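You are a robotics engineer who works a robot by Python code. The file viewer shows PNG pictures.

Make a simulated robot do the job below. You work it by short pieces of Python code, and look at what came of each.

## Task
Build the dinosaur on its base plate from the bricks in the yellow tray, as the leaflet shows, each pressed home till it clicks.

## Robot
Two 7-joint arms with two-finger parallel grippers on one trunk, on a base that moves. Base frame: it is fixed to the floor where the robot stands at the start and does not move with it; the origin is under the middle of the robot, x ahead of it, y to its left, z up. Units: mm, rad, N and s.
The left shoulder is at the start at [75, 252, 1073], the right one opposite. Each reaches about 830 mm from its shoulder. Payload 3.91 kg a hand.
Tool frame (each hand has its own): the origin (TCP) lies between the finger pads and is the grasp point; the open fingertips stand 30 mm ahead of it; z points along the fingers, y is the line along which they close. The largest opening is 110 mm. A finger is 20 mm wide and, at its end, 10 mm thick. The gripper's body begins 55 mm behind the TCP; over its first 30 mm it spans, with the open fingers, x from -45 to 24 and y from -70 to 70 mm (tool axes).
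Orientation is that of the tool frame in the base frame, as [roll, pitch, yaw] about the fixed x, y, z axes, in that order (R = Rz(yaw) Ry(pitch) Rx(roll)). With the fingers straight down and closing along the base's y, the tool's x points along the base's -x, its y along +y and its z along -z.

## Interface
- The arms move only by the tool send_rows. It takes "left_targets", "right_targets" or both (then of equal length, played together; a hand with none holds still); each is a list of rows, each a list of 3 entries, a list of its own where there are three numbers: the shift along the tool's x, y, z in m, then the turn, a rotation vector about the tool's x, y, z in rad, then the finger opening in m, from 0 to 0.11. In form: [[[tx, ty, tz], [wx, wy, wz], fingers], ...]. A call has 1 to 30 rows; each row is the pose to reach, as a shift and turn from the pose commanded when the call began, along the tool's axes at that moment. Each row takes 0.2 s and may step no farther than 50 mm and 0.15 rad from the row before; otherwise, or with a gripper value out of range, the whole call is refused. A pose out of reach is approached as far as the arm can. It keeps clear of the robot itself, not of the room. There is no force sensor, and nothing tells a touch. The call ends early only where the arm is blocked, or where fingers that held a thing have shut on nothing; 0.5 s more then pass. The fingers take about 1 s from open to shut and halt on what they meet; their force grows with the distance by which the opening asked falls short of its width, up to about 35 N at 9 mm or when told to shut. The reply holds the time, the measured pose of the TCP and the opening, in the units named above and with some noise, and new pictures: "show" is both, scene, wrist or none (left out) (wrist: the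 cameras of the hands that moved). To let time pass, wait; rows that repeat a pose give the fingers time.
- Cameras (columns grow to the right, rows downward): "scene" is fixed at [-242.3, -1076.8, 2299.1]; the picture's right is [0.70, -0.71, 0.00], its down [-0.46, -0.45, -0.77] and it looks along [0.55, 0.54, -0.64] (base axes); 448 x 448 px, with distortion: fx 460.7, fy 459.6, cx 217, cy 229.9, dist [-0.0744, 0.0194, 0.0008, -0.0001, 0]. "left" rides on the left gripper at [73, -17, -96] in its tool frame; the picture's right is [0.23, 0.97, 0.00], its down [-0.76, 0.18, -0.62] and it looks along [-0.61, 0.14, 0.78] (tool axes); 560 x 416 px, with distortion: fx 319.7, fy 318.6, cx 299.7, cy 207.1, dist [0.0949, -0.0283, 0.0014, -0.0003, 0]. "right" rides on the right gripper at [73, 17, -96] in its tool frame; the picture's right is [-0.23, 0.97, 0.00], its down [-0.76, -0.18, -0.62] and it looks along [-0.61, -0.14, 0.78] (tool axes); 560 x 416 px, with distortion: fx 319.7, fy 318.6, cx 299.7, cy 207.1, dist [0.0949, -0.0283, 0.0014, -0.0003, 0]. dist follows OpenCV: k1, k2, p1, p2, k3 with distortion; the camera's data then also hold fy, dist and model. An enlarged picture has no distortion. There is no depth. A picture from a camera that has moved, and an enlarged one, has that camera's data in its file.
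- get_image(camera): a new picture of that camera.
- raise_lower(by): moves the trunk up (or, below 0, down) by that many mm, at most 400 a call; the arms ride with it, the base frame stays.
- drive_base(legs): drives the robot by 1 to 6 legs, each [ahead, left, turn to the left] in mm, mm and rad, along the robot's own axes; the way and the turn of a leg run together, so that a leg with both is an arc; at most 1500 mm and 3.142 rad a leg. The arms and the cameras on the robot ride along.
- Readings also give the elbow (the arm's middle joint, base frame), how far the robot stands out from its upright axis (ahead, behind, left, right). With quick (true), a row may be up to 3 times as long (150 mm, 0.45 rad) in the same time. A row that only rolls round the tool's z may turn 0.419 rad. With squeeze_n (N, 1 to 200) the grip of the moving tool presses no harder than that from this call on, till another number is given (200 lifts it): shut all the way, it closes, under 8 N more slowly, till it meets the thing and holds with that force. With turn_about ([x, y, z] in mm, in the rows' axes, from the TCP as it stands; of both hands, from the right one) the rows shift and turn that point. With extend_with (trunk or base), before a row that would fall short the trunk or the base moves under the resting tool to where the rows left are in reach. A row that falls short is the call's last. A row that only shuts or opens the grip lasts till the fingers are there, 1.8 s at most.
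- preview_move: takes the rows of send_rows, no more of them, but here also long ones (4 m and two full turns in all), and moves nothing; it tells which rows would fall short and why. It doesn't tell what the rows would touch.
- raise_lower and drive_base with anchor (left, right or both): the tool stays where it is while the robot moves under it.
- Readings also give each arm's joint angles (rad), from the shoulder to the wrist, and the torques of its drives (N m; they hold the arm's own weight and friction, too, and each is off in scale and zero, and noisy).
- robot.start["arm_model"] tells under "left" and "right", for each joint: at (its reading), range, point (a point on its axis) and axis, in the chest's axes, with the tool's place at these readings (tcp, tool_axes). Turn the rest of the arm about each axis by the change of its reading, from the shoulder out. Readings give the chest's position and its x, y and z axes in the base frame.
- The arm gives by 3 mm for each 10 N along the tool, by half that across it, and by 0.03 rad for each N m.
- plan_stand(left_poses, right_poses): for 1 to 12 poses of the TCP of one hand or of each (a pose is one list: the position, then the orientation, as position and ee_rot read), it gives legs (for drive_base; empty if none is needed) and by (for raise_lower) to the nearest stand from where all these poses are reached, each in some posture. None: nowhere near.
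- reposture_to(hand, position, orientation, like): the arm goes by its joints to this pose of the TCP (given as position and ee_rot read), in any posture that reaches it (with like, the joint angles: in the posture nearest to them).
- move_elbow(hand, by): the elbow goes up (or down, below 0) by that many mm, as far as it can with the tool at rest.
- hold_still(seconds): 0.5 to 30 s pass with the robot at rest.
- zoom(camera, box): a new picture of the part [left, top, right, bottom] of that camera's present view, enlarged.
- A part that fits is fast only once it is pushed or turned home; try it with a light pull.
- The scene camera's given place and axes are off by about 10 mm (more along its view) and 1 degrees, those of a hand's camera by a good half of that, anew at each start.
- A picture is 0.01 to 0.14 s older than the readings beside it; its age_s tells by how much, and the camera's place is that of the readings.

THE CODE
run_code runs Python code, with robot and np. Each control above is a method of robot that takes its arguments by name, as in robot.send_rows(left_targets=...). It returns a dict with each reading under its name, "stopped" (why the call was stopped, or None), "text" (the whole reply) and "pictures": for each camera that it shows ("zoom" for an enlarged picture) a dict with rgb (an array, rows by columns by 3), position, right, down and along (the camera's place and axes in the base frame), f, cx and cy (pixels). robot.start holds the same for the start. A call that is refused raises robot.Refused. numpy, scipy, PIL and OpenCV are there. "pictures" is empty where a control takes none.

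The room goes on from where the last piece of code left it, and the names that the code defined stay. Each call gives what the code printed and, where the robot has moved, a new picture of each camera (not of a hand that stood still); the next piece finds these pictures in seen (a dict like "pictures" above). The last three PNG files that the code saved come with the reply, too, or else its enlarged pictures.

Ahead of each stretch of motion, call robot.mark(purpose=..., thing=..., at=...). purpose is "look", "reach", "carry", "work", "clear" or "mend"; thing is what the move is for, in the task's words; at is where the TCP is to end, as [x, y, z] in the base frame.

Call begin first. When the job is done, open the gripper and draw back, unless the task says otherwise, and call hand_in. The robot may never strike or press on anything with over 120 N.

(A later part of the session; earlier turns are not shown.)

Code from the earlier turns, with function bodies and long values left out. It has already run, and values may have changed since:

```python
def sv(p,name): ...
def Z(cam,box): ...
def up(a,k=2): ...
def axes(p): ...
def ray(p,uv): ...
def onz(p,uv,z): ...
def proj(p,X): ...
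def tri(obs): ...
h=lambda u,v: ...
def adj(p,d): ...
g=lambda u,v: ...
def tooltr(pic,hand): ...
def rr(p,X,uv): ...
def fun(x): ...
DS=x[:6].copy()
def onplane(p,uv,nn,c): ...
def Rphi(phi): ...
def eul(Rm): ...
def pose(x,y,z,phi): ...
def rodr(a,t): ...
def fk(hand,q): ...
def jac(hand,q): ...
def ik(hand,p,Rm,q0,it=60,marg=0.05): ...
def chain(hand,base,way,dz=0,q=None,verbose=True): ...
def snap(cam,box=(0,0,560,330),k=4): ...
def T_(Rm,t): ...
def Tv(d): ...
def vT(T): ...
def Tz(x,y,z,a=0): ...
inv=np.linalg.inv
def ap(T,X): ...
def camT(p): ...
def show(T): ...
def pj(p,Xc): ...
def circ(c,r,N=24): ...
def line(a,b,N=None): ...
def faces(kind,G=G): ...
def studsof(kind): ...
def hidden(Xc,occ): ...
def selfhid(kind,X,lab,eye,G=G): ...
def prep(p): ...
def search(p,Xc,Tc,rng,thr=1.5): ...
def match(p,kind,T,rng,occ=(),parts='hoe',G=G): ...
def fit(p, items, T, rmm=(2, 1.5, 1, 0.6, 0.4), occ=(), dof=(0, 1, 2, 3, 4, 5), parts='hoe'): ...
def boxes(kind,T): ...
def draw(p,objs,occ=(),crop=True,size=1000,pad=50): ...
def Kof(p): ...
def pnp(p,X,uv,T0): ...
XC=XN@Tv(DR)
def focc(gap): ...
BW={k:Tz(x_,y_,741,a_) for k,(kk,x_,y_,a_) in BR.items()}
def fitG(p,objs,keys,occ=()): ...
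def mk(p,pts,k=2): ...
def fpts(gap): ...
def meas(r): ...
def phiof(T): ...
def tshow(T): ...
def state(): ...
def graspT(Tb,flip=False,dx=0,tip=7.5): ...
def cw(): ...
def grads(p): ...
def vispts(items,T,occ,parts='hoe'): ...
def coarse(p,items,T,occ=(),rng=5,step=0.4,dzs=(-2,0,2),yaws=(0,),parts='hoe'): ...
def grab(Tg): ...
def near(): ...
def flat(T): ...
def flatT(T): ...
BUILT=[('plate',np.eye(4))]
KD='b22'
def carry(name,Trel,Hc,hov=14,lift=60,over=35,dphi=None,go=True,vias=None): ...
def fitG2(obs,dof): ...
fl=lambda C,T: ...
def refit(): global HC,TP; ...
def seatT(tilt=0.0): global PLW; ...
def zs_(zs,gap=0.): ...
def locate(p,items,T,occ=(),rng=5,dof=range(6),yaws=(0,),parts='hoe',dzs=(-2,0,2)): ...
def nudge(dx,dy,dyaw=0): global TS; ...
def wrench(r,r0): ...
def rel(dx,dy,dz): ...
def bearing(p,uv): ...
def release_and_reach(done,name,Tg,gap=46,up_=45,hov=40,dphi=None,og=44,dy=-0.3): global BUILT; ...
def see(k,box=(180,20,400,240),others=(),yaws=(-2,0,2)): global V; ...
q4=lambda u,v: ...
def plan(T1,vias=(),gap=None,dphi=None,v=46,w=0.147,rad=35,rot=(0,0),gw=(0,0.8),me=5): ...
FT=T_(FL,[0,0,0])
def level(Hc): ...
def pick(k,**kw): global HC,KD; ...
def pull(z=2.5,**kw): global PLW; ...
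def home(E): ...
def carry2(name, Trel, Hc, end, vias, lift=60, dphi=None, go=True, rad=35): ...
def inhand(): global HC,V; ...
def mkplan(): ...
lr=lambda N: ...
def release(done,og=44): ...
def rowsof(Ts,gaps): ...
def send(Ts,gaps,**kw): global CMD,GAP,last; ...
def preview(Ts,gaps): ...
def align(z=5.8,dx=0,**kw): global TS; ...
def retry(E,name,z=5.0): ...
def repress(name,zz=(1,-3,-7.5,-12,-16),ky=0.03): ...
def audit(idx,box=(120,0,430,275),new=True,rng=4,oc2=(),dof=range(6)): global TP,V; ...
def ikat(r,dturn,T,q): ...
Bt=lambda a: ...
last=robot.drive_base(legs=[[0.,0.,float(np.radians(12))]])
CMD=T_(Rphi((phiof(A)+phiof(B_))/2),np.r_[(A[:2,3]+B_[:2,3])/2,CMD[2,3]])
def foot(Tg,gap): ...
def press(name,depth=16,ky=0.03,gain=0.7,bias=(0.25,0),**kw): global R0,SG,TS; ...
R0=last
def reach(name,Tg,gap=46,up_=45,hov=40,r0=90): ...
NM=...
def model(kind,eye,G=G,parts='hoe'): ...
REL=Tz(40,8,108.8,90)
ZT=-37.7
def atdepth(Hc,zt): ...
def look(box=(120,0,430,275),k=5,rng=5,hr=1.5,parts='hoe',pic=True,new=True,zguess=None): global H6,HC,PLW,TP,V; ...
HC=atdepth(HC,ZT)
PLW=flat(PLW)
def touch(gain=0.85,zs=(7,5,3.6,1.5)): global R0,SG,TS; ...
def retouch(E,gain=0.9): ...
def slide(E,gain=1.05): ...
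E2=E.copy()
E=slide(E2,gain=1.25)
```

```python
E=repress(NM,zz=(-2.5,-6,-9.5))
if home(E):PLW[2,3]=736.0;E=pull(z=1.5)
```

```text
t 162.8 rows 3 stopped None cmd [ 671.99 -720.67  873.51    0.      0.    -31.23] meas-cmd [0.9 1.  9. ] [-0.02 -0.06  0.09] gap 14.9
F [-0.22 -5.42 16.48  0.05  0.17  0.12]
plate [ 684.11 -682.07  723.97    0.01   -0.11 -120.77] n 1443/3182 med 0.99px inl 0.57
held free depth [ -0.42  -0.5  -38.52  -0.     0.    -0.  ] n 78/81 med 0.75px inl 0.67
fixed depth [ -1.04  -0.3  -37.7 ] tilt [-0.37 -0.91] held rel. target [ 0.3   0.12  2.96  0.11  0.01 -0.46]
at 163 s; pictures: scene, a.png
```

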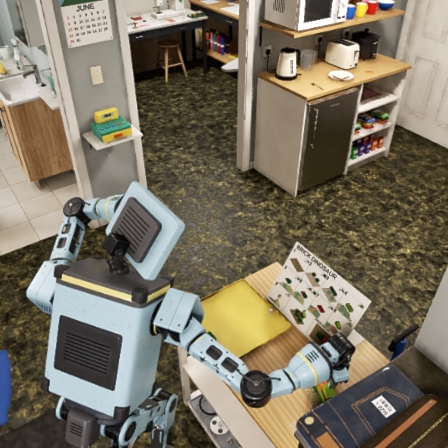

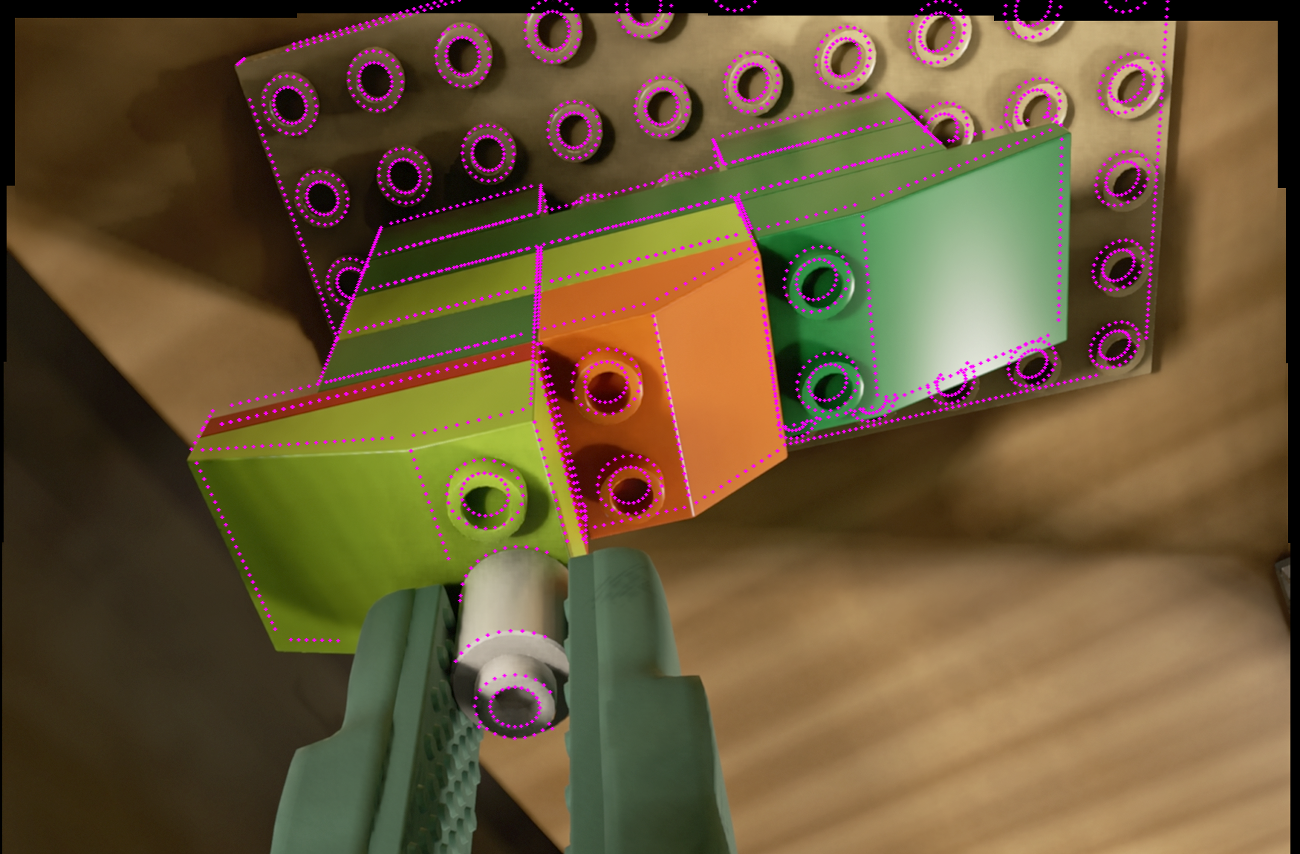

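```python
def look(box=None,k=5,rng=5,hr=1.5,parts='hoe',pic=True,new=True,zguess=None):
    global V,HC,TP,PLW,H6
    if new:V=snap('right',(150,10,500,240),k)
    gp=last['right_finger_gap'];oc=focc(gp);hb=[(HC,(-8,-8,0),(8,8,22))]
    T0=inv(cw())@PLW
    if zguess is not None:T0=T0@Tz(0,0,(inv(T0@REL)@HC)[2,3]-zguess)
    best=(-1,)
    for dz in (0,1.3,-1.3,2.6,-2.6):
        T=locate(V,BUILT,T0@Tz(0,0,dz),oc+hb,rng=rng,parts=parts,dzs=(0,))
        if fit.score>best[0]:best=(fit.score,T,fit.info)
    sc,TP,inf=best;print('plate',show(cw()@TP),inf)
    ob=focc(gp+1.6);H6=locate(V,KD,HC,ob,rng=hr,dof=(0,1,2));print('held free depth',show(FT@XC@H6),fit.info)
    HC=fit(V,KD,atdepth(H6,ZT),(0.4,0.3),ob,(0,1));H5=fit(V,KD,HC,(0.4,0.3),ob,(0,1,3,4))
    E=inv(TP@REL)@HC;print('fixed depth',show(FT@XC@HC)[:3],'tilt',show(FT@XC@H5)[3:5],'held rel. target',show(E));fit.score=sc
    if pic:sv(draw(V,[(k_,TP@T) for k_,T in BUILT]+[(KD,HC)],oc,crop=False,size=1100),'a.png')
    return E
E=look(new=False,zguess=0,rng=4)
if home(E):PLW=flat(cw()@TP);PLW[2,3]=736.0;E=pull(z=1.5)
```

```text
plate [ 684.14 -681.88  727.51   -0.16   -0.19 -121.02] n 2534/3165 med 0.55px inl 0.85
held free depth [ -0.42  -0.5  -38.52  -0.     0.    -0.  ] n 78/81 med 0.75px inl 0.67
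fixed depth [ -1.04  -0.3  -37.7 ] tilt [-0.37 -0.91] held rel. target [ 0.24 -0.16 -0.61  0.19 -0.16 -0.2 ]
t 163.8 rows 3 stopped None cmd [ 671.67 -720.47  884.51    0.      0.    -31.23] meas-cmd [ 1.4  0.3 -0.1] [-0.09 -0.06  0.09] gap 14.9
plate [ 684.14 -683.11  737.94    0.32   -0.75 -121.14] n 2574/3164 med 0.53px inl 0.86
held free depth [ -0.27  -0.54 -38.72  -0.     0.    -0.  ] n 79/81 med 0.74px inl 0.65
fixed depth [ -1.04  -0.31 -37.7 ] tilt [0.07 0.01] held rel. target [ 0.2  -0.16 -0.49  0.75  0.32 -0.09]
plate lifted by 1.94
at 164 s; pictures: scene, a.png
```

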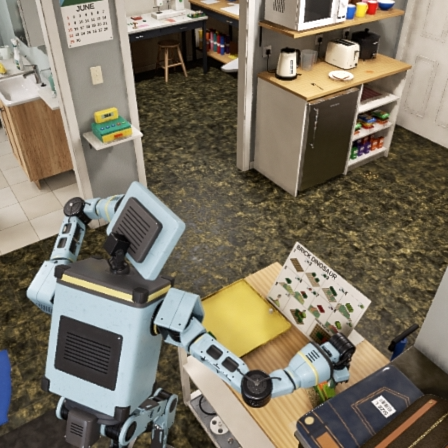

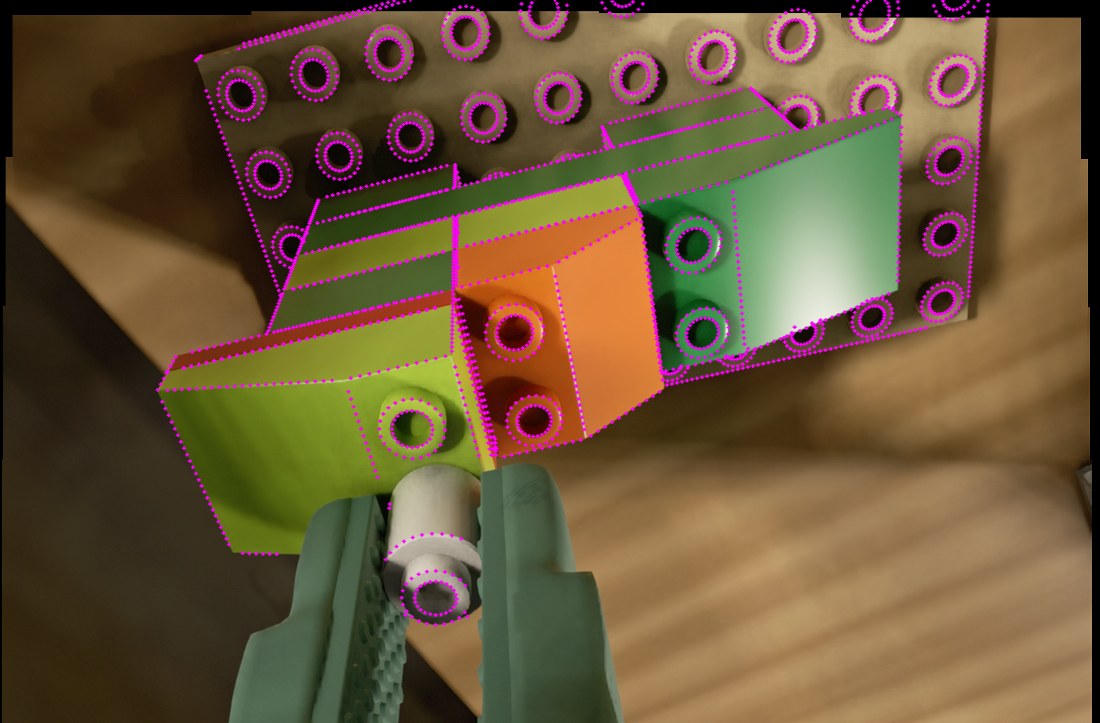

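```python
release(NM,og=28);audit([11],box=(150,10,500,240),dof=(0,1,2));PLW=flat(cw()@TP);PLW[2,3]=736.0
NM='white round brick (second eye)';BW['w2']=Tz(856,-300.5,740.3,-11.5)
reach(NM,graspT(BW['w2'],tip=8),gap=28,up_=42,r0=60);see('w2');foot(graspT(BW['w2'],tip=8),28)
```

```text
t 164.4 rows 2 stopped None cmd [ 671.67 -720.47  882.31    0.      0.    -31.23] meas-cmd [ 1.4  1.5 -0.2] [-0.09 -0.06  0.09] gap 28.8
plate [ 684.52 -682.52  736.56   -0.14   -0.22 -121.18] n 2711/3305 med 0.50px inl 0.88
11 rnd [ 0.14 -0.24 -0.33 -0.    0.    0.  ] n 105/108 med 0.43px inl 0.82
every row is in reach
t 167.7 rows 15 stopped None cmd [ 856.  -300.5  818.3    0.     0.   -11.5] meas-cmd [ 2.9  2.7 -0.4] [-0.03  0.11  0.05] gap 28.8
q [-0.855, 1.962, 1.152, 1.588, 1.634, -1.306, 1.0] elbow uvz [ 714. -352. 1088.] chest [255.4, -55.5, 1084.9] tau [16.15, 2.8, 7.45, -1.67, 0.12, -0.01, 0.08]
w2 [ 854.23 -302.18  742.53    0.      0.    -11.5 ] was [ 856.  -300.5  740.3    0.     0.   -11.5] n 128/131 med 0.30px inl 0.90
at 168 s; pictures: scene, right, a.png, b.png
```

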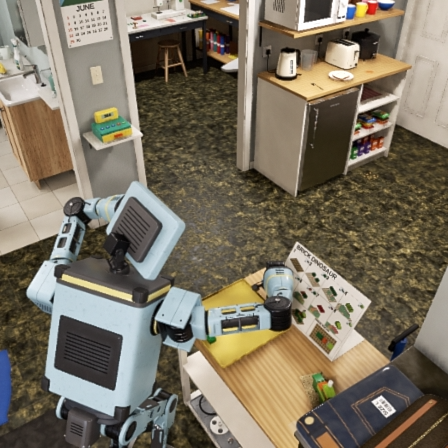

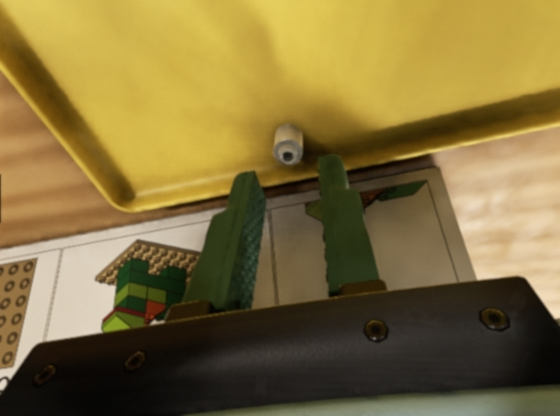

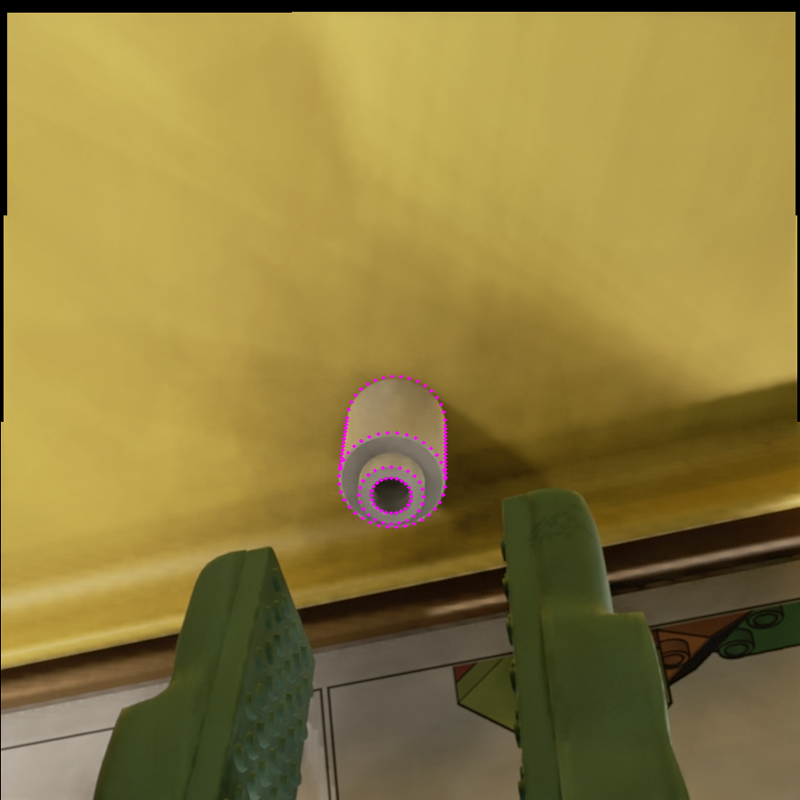

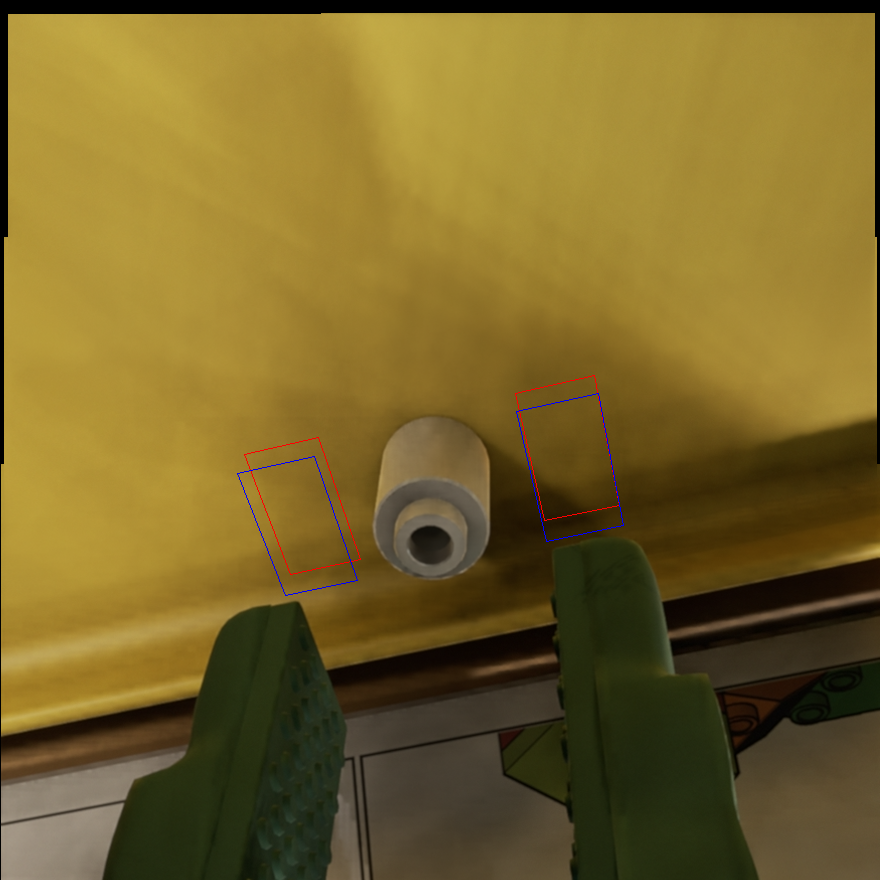

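```python
pick('w2',dx=-0.7,tip=7.5);REL=Tz(40,-8,108.8,90);inhand();ZT=(FT@XC@HC)[2,3]+1.4;HC=atdepth(HC,ZT)
carry2(NM,REL,HC,[0,-6,9],[[0,-24,32]],lift=100);E=look(rng=6)
if fit.score>1200:E=align(z=5.6,dx=-0.5)
```

```text
t 169.1 rows 4 stopped None cmd [ 853.55 -302.04  780.03    0.      0.    -11.5 ] meas-cmd [2.  2.4 1.4] [-0.03  0.23  0.05] gap 14.5
in hand [  2.38  -0.78 -41.41  -0.     0.     0.  ] n 64/66 med 0.49px inl 0.72
every row is in reach
[[-187.0, -32.0, 17.0, -24], [-142.0, -30.0, 20.0, -25], [-97.0, -28.0, 24.0, -27], [-53.0, -26.0, 28.0, -29], [-17.0, -24.0, 29.0, -30], [-0.0, -13.0, 18.0, -31], [-0.0, -7.0, 10.0, -31], [0.0, -6.0, 9.0, -31]] 16
t 172.6 rows 16 stopped None cmd [ 650.87 -708.34  893.81    0.      0.    -31.18] meas-cmd [ 0.8 -1.2  0.1] [-0.03 -0.06  0.14] gap 14.4
q [-0.733, 1.03, 1.515, 1.477, 1.403, -1.751, 0.312] elbow uvz [ 478. -523. 1033.] chest [254.8, -56.3, 1088.0] tau [-0.55, 6.16, 7.53, 0.44, -0.05, 0.05, 0.23]
plate [ 685.22 -680.59  737.41    0.01   -0.11 -121.29] n 2855/2955 med 0.47px inl 0.87
held free depth [  2.34  -0.69 -41.36  -0.     0.     0.  ] n 75/76 med 0.53px inl 0.69
fixed depth [  1.37  -0.37 -40.01] tilt [ 0.36 -0.81] held rel. target [-5.55 -2.13  7.51  0.11  0.01  0.11]
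t 173.4 rows 3 stopped None cmd [ 656.28 -709.15  891.89    0.      0.    -31.18] meas-cmd [2.4 0.3 1.4] [-0.09 -0.06  0.14] gap 14.4
plate [ 684.48 -681.13  736.36   -0.     -0.14 -121.27] n 2823/3002 med 0.48px inl 0.88
held free depth [  2.26  -0.68 -41.25  -0.     0.     0.  ] n 74/76 med 0.50px inl 0.77
fixed depth [  1.37  -0.39 -40.01] tilt [-0.   -0.75] held rel. target [-0.18  0.75  6.63  0.14 -0.    0.09]
at 173 s; pictures: scene, right, a.png
```

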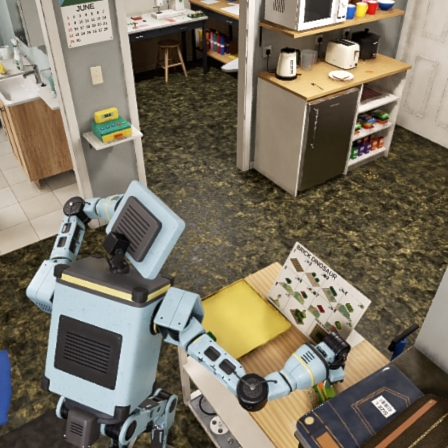

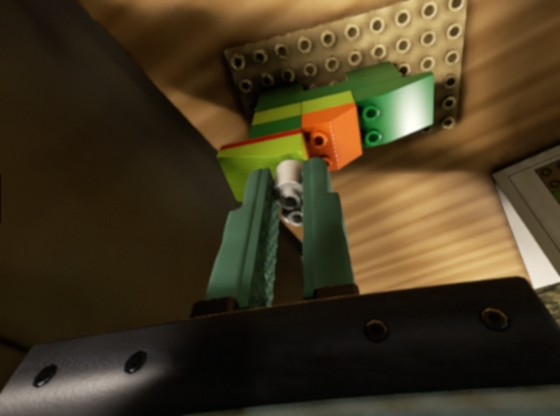

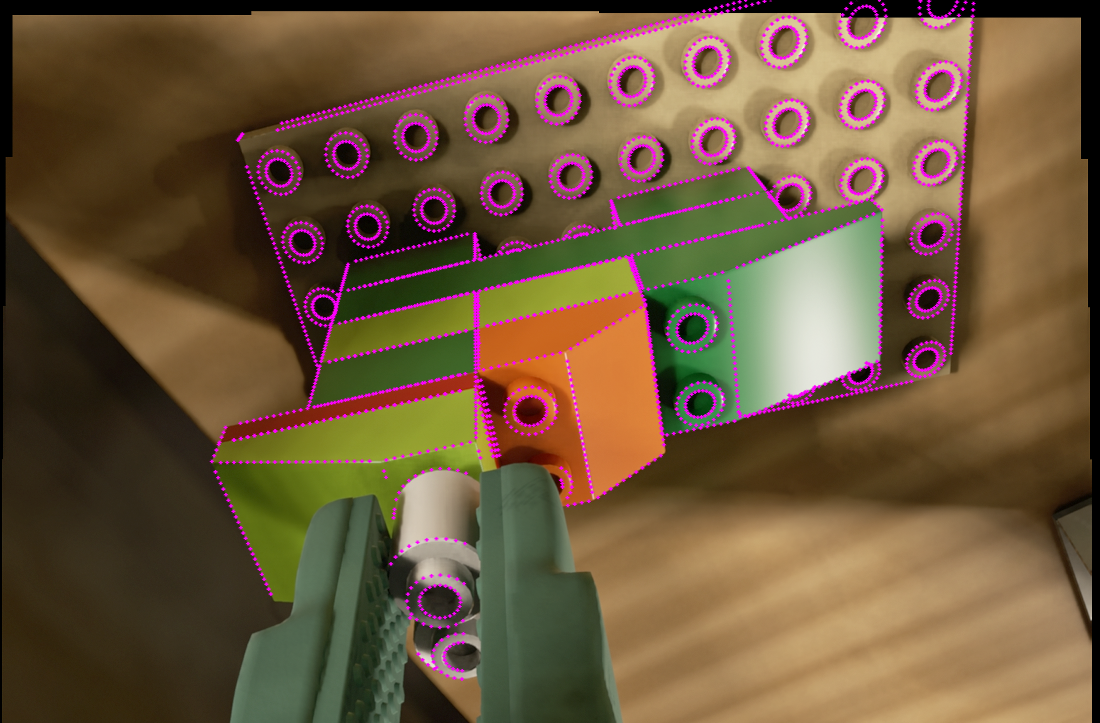

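```python
ZT=-39.6;HC=atdepth(HC,ZT);E=touch(gain=0.9,zs=(5.3,3.8,1.0))
```

```text
t 174.2 rows 3 stopped None cmd [ 656.24 -710.02  885.85    0.      0.    -31.18] meas-cmd [ 2.9 -1.4  2.7] [ 0.03 -0.11  0.03] gap 14.4
F [ 0.52  1.01  5.17 -0.17 -0.01 -0.01]
plate [ 683.69 -680.93  733.59   -0.09   -0.1  -121.32] n 2795/2991 med 0.48px inl 0.88
held free depth [  2.21  -0.67 -41.17  -0.     0.     0.  ] n 77/78 med 0.47px inl 0.74
fixed depth [  1.09  -0.28 -39.6 ] tilt [-0.08 -0.9 ] held rel. target [ 0.58  0.41  3.78  0.1  -0.09  0.14]
at 174 s; pictures: scene, right, a.png
```

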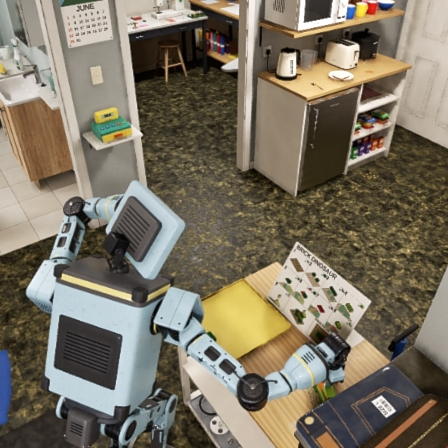

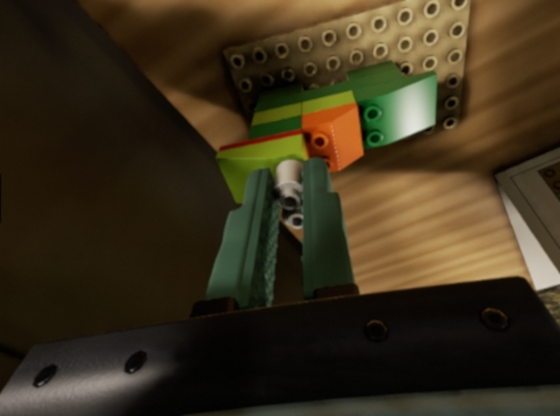

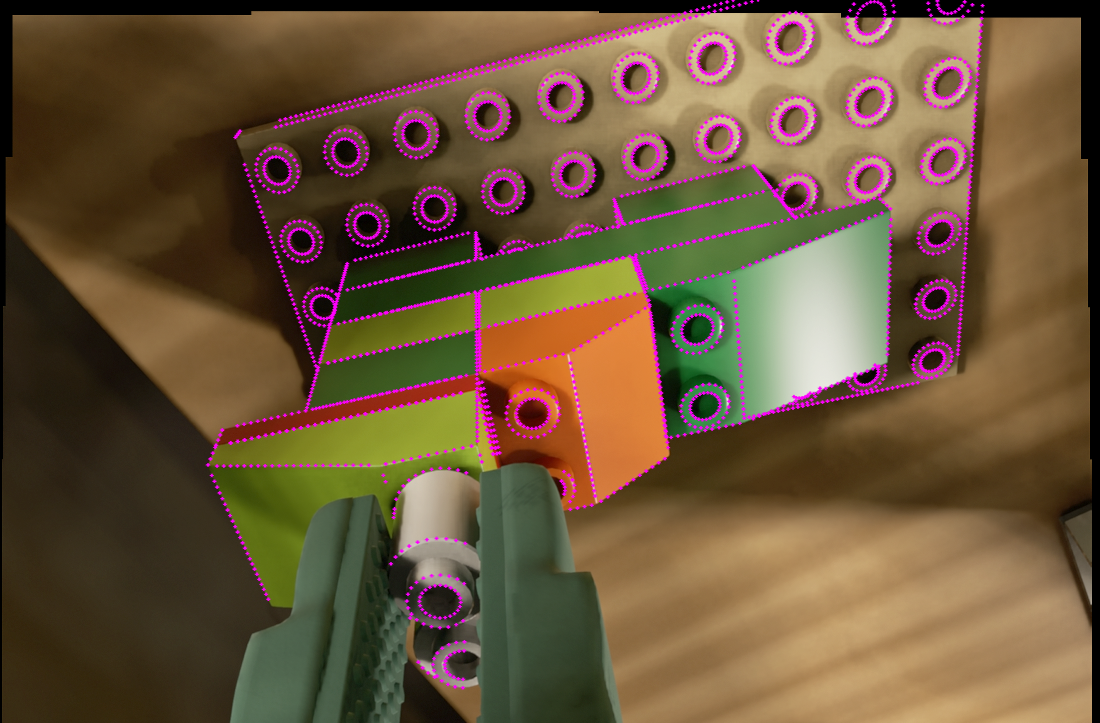

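```python
E2=E.copy();E2[0,3]-=0.1;E2[1,3]+=0.1;E=slide(E2,gain=1.15)
if E[2,3]<3.2:
    E=repress(NM,zz=(-2.5,-6,-10))
    if home(E):PLW=flat(cw()@TP);PLW[2,3]=736.3;E=pull(z=1.5)
```

```text
t 175.1 rows 3 stopped None cmd [ 655.46 -710.23  885.85    0.      0.    -31.18] meas-cmd [ 2.1 -0.4 -0.1] [ 0.03 -0.06  0.14] gap 14.4
F [-1.52 -0.12  0.96 -0.2  -0.46 -0.08]
plate [ 683.65 -680.96  736.35   -0.06   -0.08 -121.36] n 2812/2992 med 0.47px inl 0.87
held free depth [  2.09  -0.65 -41.01  -0.     0.     0.  ] n 77/79 med 0.51px inl 0.77
fixed depth [  1.08  -0.3  -39.6 ] tilt [-0.15 -0.95] held rel. target [ 0.13 -0.12  1.04  0.08 -0.06  0.19]
t 175.9 rows 3 stopped None cmd [ 655.79 -710.44  874.85    0.      0.    -31.18] meas-cmd [1.9 0.6 9.2] [ 0.09 -0.29  0.03] gap 14.4
F [ 0.7  -2.41 22.49 -0.01  0.3  -0.04]
plate [ 683.77 -681.08  726.87   -0.22   -0.03 -121.4 ] n 2776/2961 med 0.50px inl 0.85
held free depth [  1.71  -0.53 -40.45  -0.     0.     0.  ] n 72/76 med 0.61px inl 0.71
fixed depth [  1.08  -0.31 -39.6 ] tilt [-0.3  -0.98] held rel. target [ 0.09 -0.01 -0.47  0.03 -0.22  0.23]
t 177.3 rows 3 stopped None cmd [ 655.46 -710.23  886.35    0.      0.    -31.18] meas-cmd [ 2.9  0.5 -0.7] [-0.03  0.11  0.14] gap 14.4
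plate [ 683.23 -682.15  737.86    0.09   -0.69 -121.36] n 2796/2966 med 0.48px inl 0.88
held free depth [  1.46  -0.44 -40.06  -0.     0.     0.  ] n 74/78 med 0.65px inl 0.69
fixed depth [  1.12  -0.32 -39.6 ] tilt [-0.38 -0.89] held rel. target [ 0.18 -0.04 -0.37  0.69  0.08  0.18]
plate lifted by 1.56
at 177 s; pictures: scene, right, a.png
```

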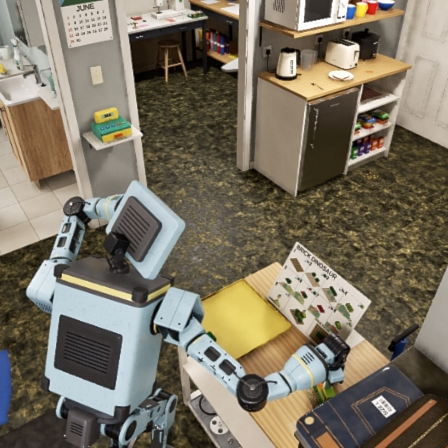

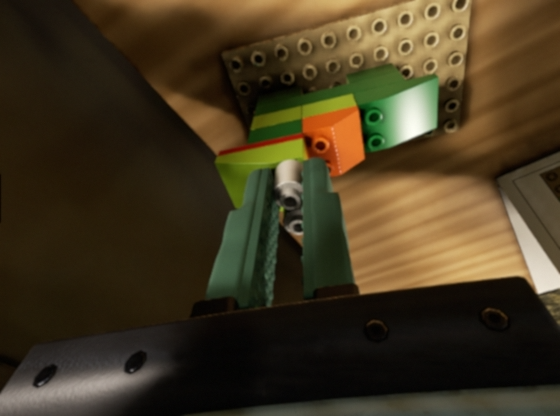

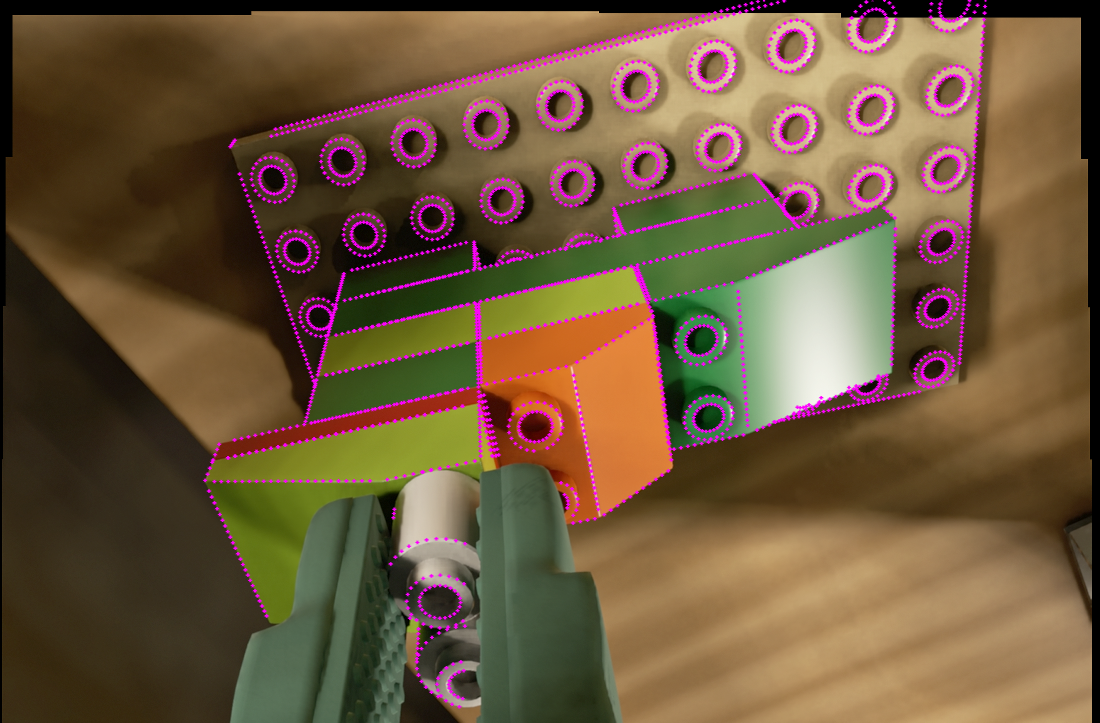

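```python
release(NM,og=28)
Te=CMD.copy();Te[:3,3]=np.r_[ap(PLW,[-5,-115,0])[:2],915]
pl_=plan(Te,[CMD[:3,3]+[0,0,36]],gap=80,gw=(0.35,1),v=35);t=preview(*pl_)
if 'short' not in t:
    robot.mark(purpose='clear',thing='the finished dinosaur',at=Te[:3,3].tolist());send(*pl_);state()
    audit(range(13),box=(130,40,480,300),rng=6,dof=(0,1,2));sv(V['rgb'][::-1,::-1].copy(),'b.png');sv(up(Z('scene',[285,350,360,425])),'c.png')
```

```text
t 178.6 rows 2 stopped None cmd [ 655.46 -710.23  884.15    0.      0.    -31.18] meas-cmd [ 0.8 -1.1  0. ] [-0.03  0.11  0.14] gap 28.2
every row is in reach
t 180.4 rows 8 stopped None cmd [ 587.63 -618.04  915.      0.      0.    -31.18] meas-cmd [2.3 0.2 1.8] [-0.21 -0.    0.14] gap 79.6
q [-0.77, 0.81, 1.607, 1.969, 1.496, -1.841, 0.585] elbow uvz [ 404. -529. 1027.] chest [255.1, -55.0, 1086.7] tau [-2.83, 4.54, 7.16, -0.23, 0.09, -0.1, 0.09]
plate [ 682.64 -681.76  736.09    0.05   -0.22 -121.38] n 3057/3157 med 0.42px inl 0.88
0 plate [ 0.03  0.09 -0.16 -0.    0.   -0.  ] n 1538/1572 med 0.36px inl 0.91
1 b22 [0.24 0.29 0.4  0.   0.   0.  ] n 80/80 med 0.44px inl 0.62
2 b22 [-0.15 -0.61 -0.85  0.    0.    0.  ] n 76/79 med 0.42px inl 0.76
3 b26 [ 0.18  0.01 -0.03  0.    0.    0.  ] n 157/158 med 0.30px inl 0.99
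4 b22 [0.06 0.3  0.61 0.   0.   0.  ] n 99/99 med 0.47px inl 0.94
5 b22 [0.12 0.57 0.95 0.   0.   0.  ] n 70/70 med 0.56px inl 0.97
6 s23 [ 0.05 -0.67  0.71 -0.    0.   -0.  ] n 254/277 med 0.43px inl 0.85
7 s22 [ 0.    0.15 -0.15 -0.    0.   -0.  ] n 246/250 med 0.44px inl 0.96
8 b22 [ 1.05  2.63 -2.79 -0.    0.   -0.  ] n 71/71 med 0.27px inl 0.83
9 p23 [ 0.3   0.61 -0.66 -0.    0.   -0.  ] n 104/104 med 0.32px inl 0.98
10 s23 [0.26 0.49 0.55 0.   0.   0.  ] n 176/180 med 0.28px inl 0.85
11 rnd [13.02 -3.68 -9.8  -0.    0.    0.  ] n 18/31 med 0.22px inl 0.94
12 rnd [-1.5   0.52  1.21 -0.    0.    0.  ] n 104/122 med 0.40px inl 0.86
at 180 s; pictures: scene, right, a.png, b.png, c.png
```

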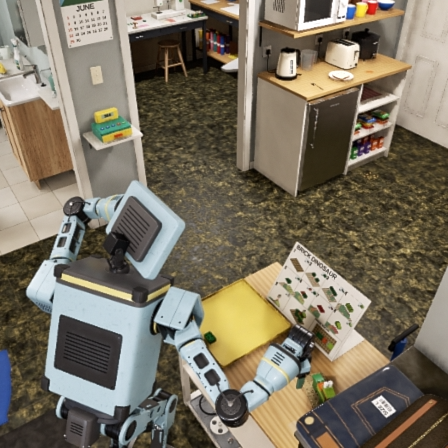

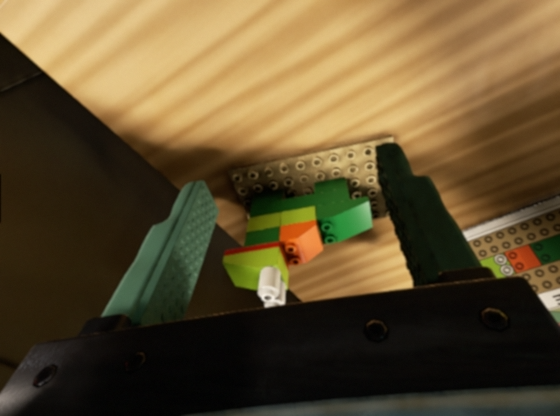

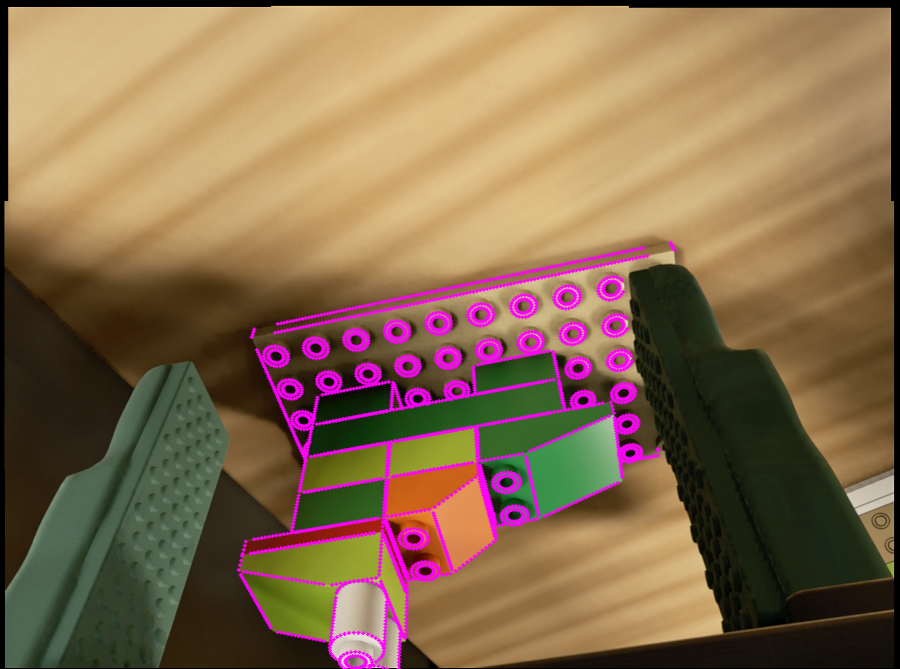

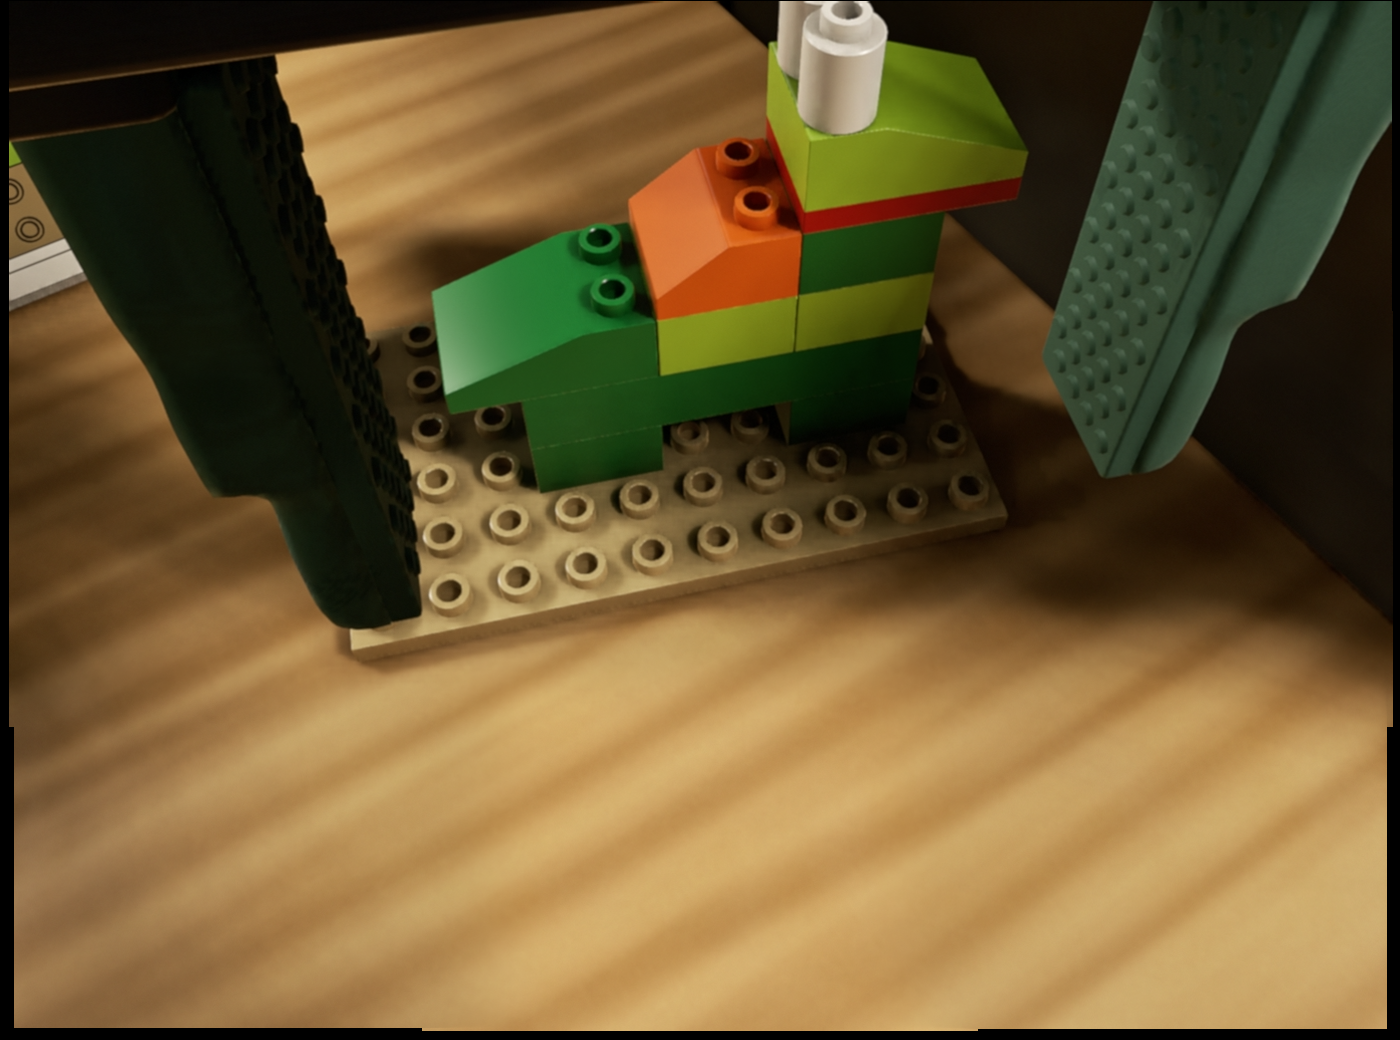

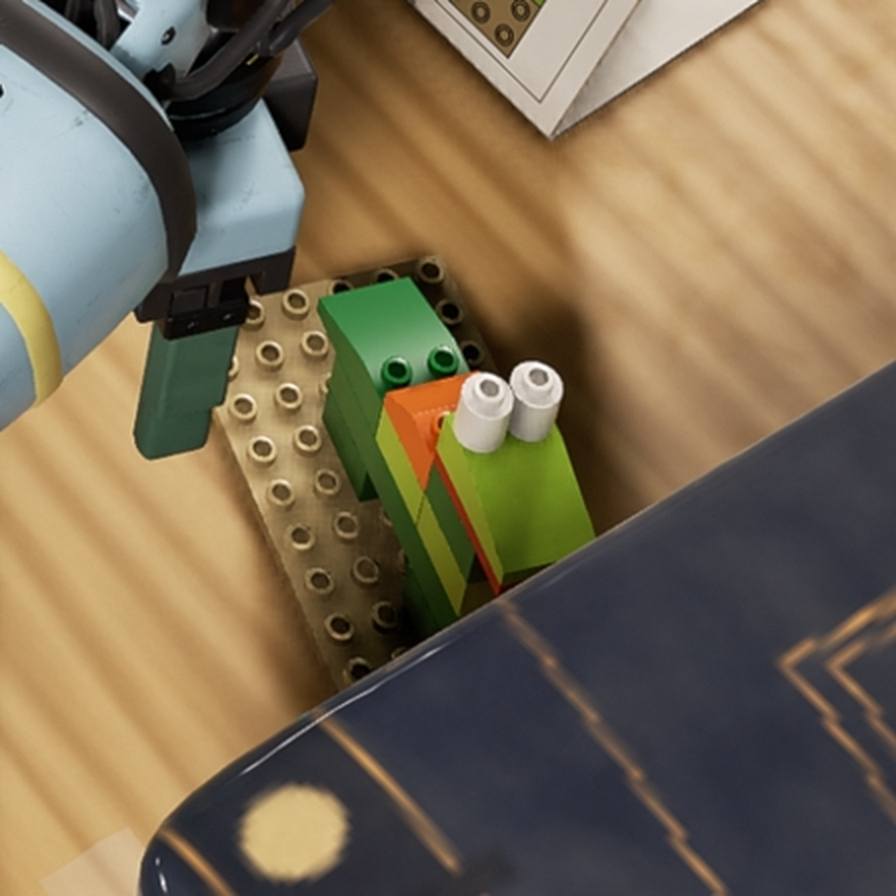

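```python
p=Z('right',[215,215,335,310]);sv(up(p['rgb'][::-1,::-1].copy()),'a.png');sv(draw(p,[(k_,TP@T) for k_,T in BUILT],[],crop=False,size=1100)[::-1,::-1].copy(),'b.png')
p=Z('scene',[302,365,342,405]);Ts_=locate(p,BUILT[6:],inv(camT(p)@Tv(DS))@PLW,rng=9)
for i in (11,12):
    T=fit(p,'rnd',Ts_@BUILT[i][1],(1,0.7),dof=(2,),parts='ho');print(i,show(inv(Ts_@BUILT[i][1])@T),fit.info)
sv(up(Z('scene',[170,230,400,448])),'c.png')
```

```text
11 [ 0.    0.   -0.01 -0.    0.    0.  ] n 46/48 med 0.23px inl 0.91
12 [-0.    0.   -0.11 -0.    0.    0.  ] n 46/48 med 0.23px inl 0.93
at 180 s; pictures: a.png, b.png, c.png
```

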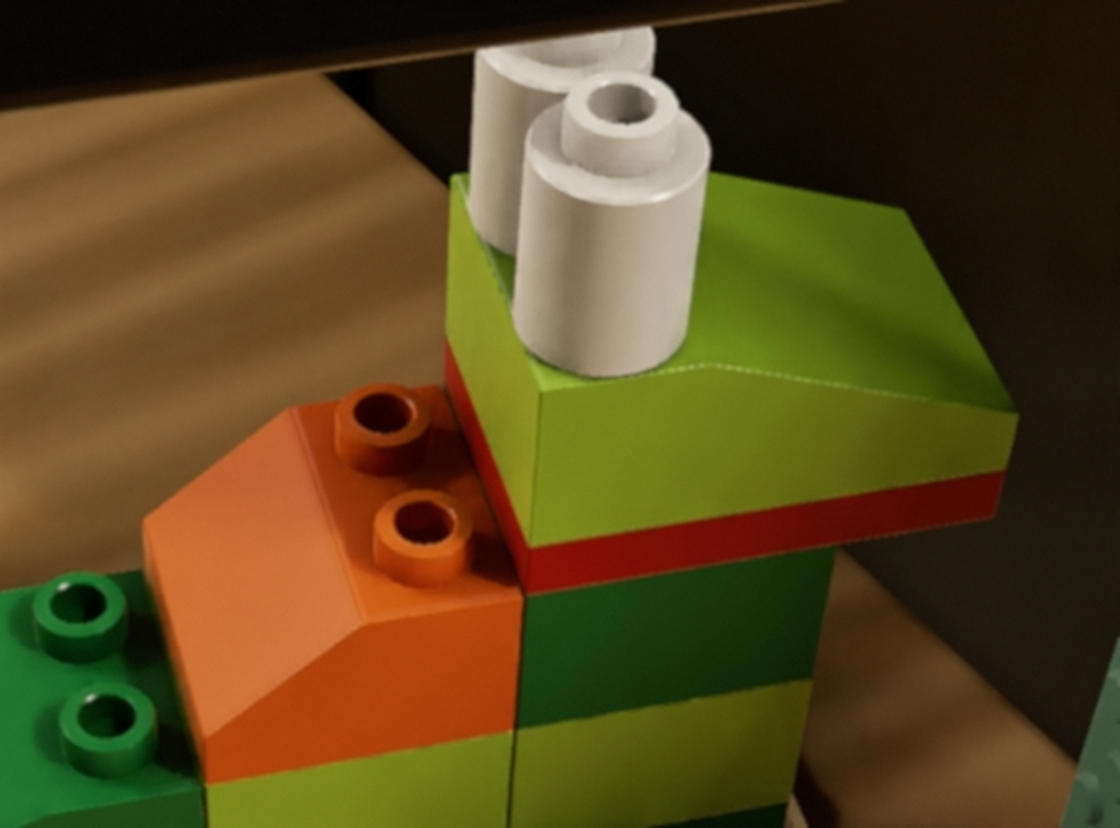

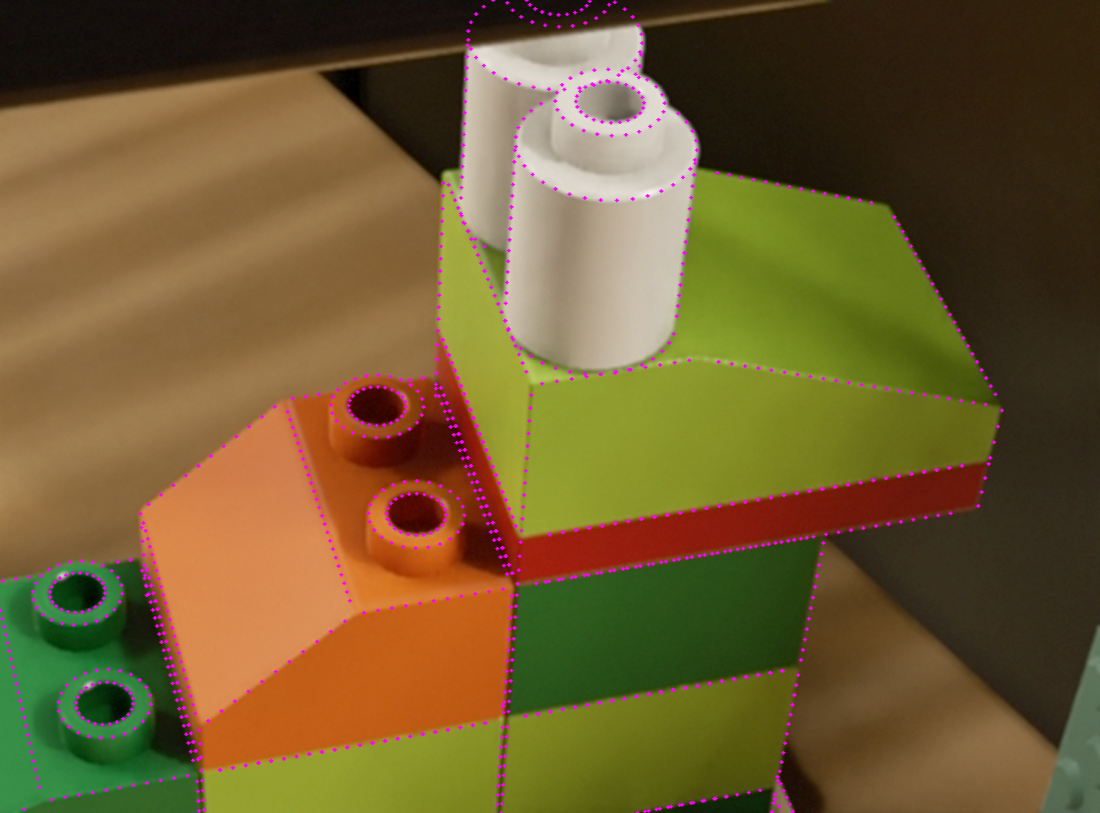

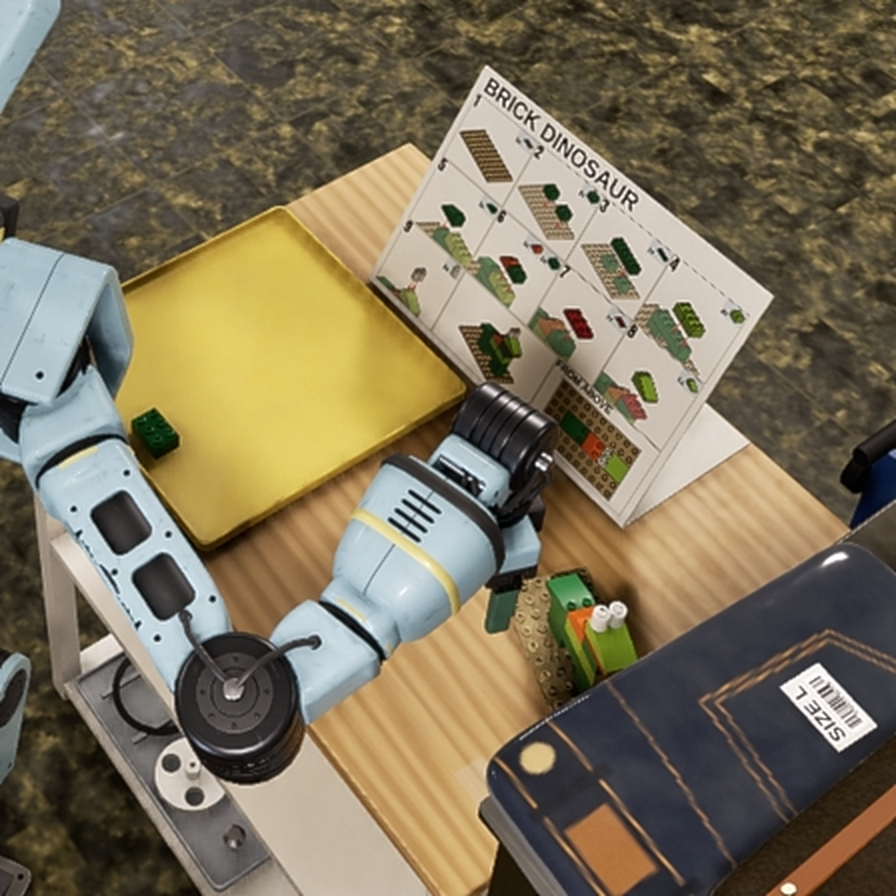

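Request:
hand_in()

```text
Handed in.
```

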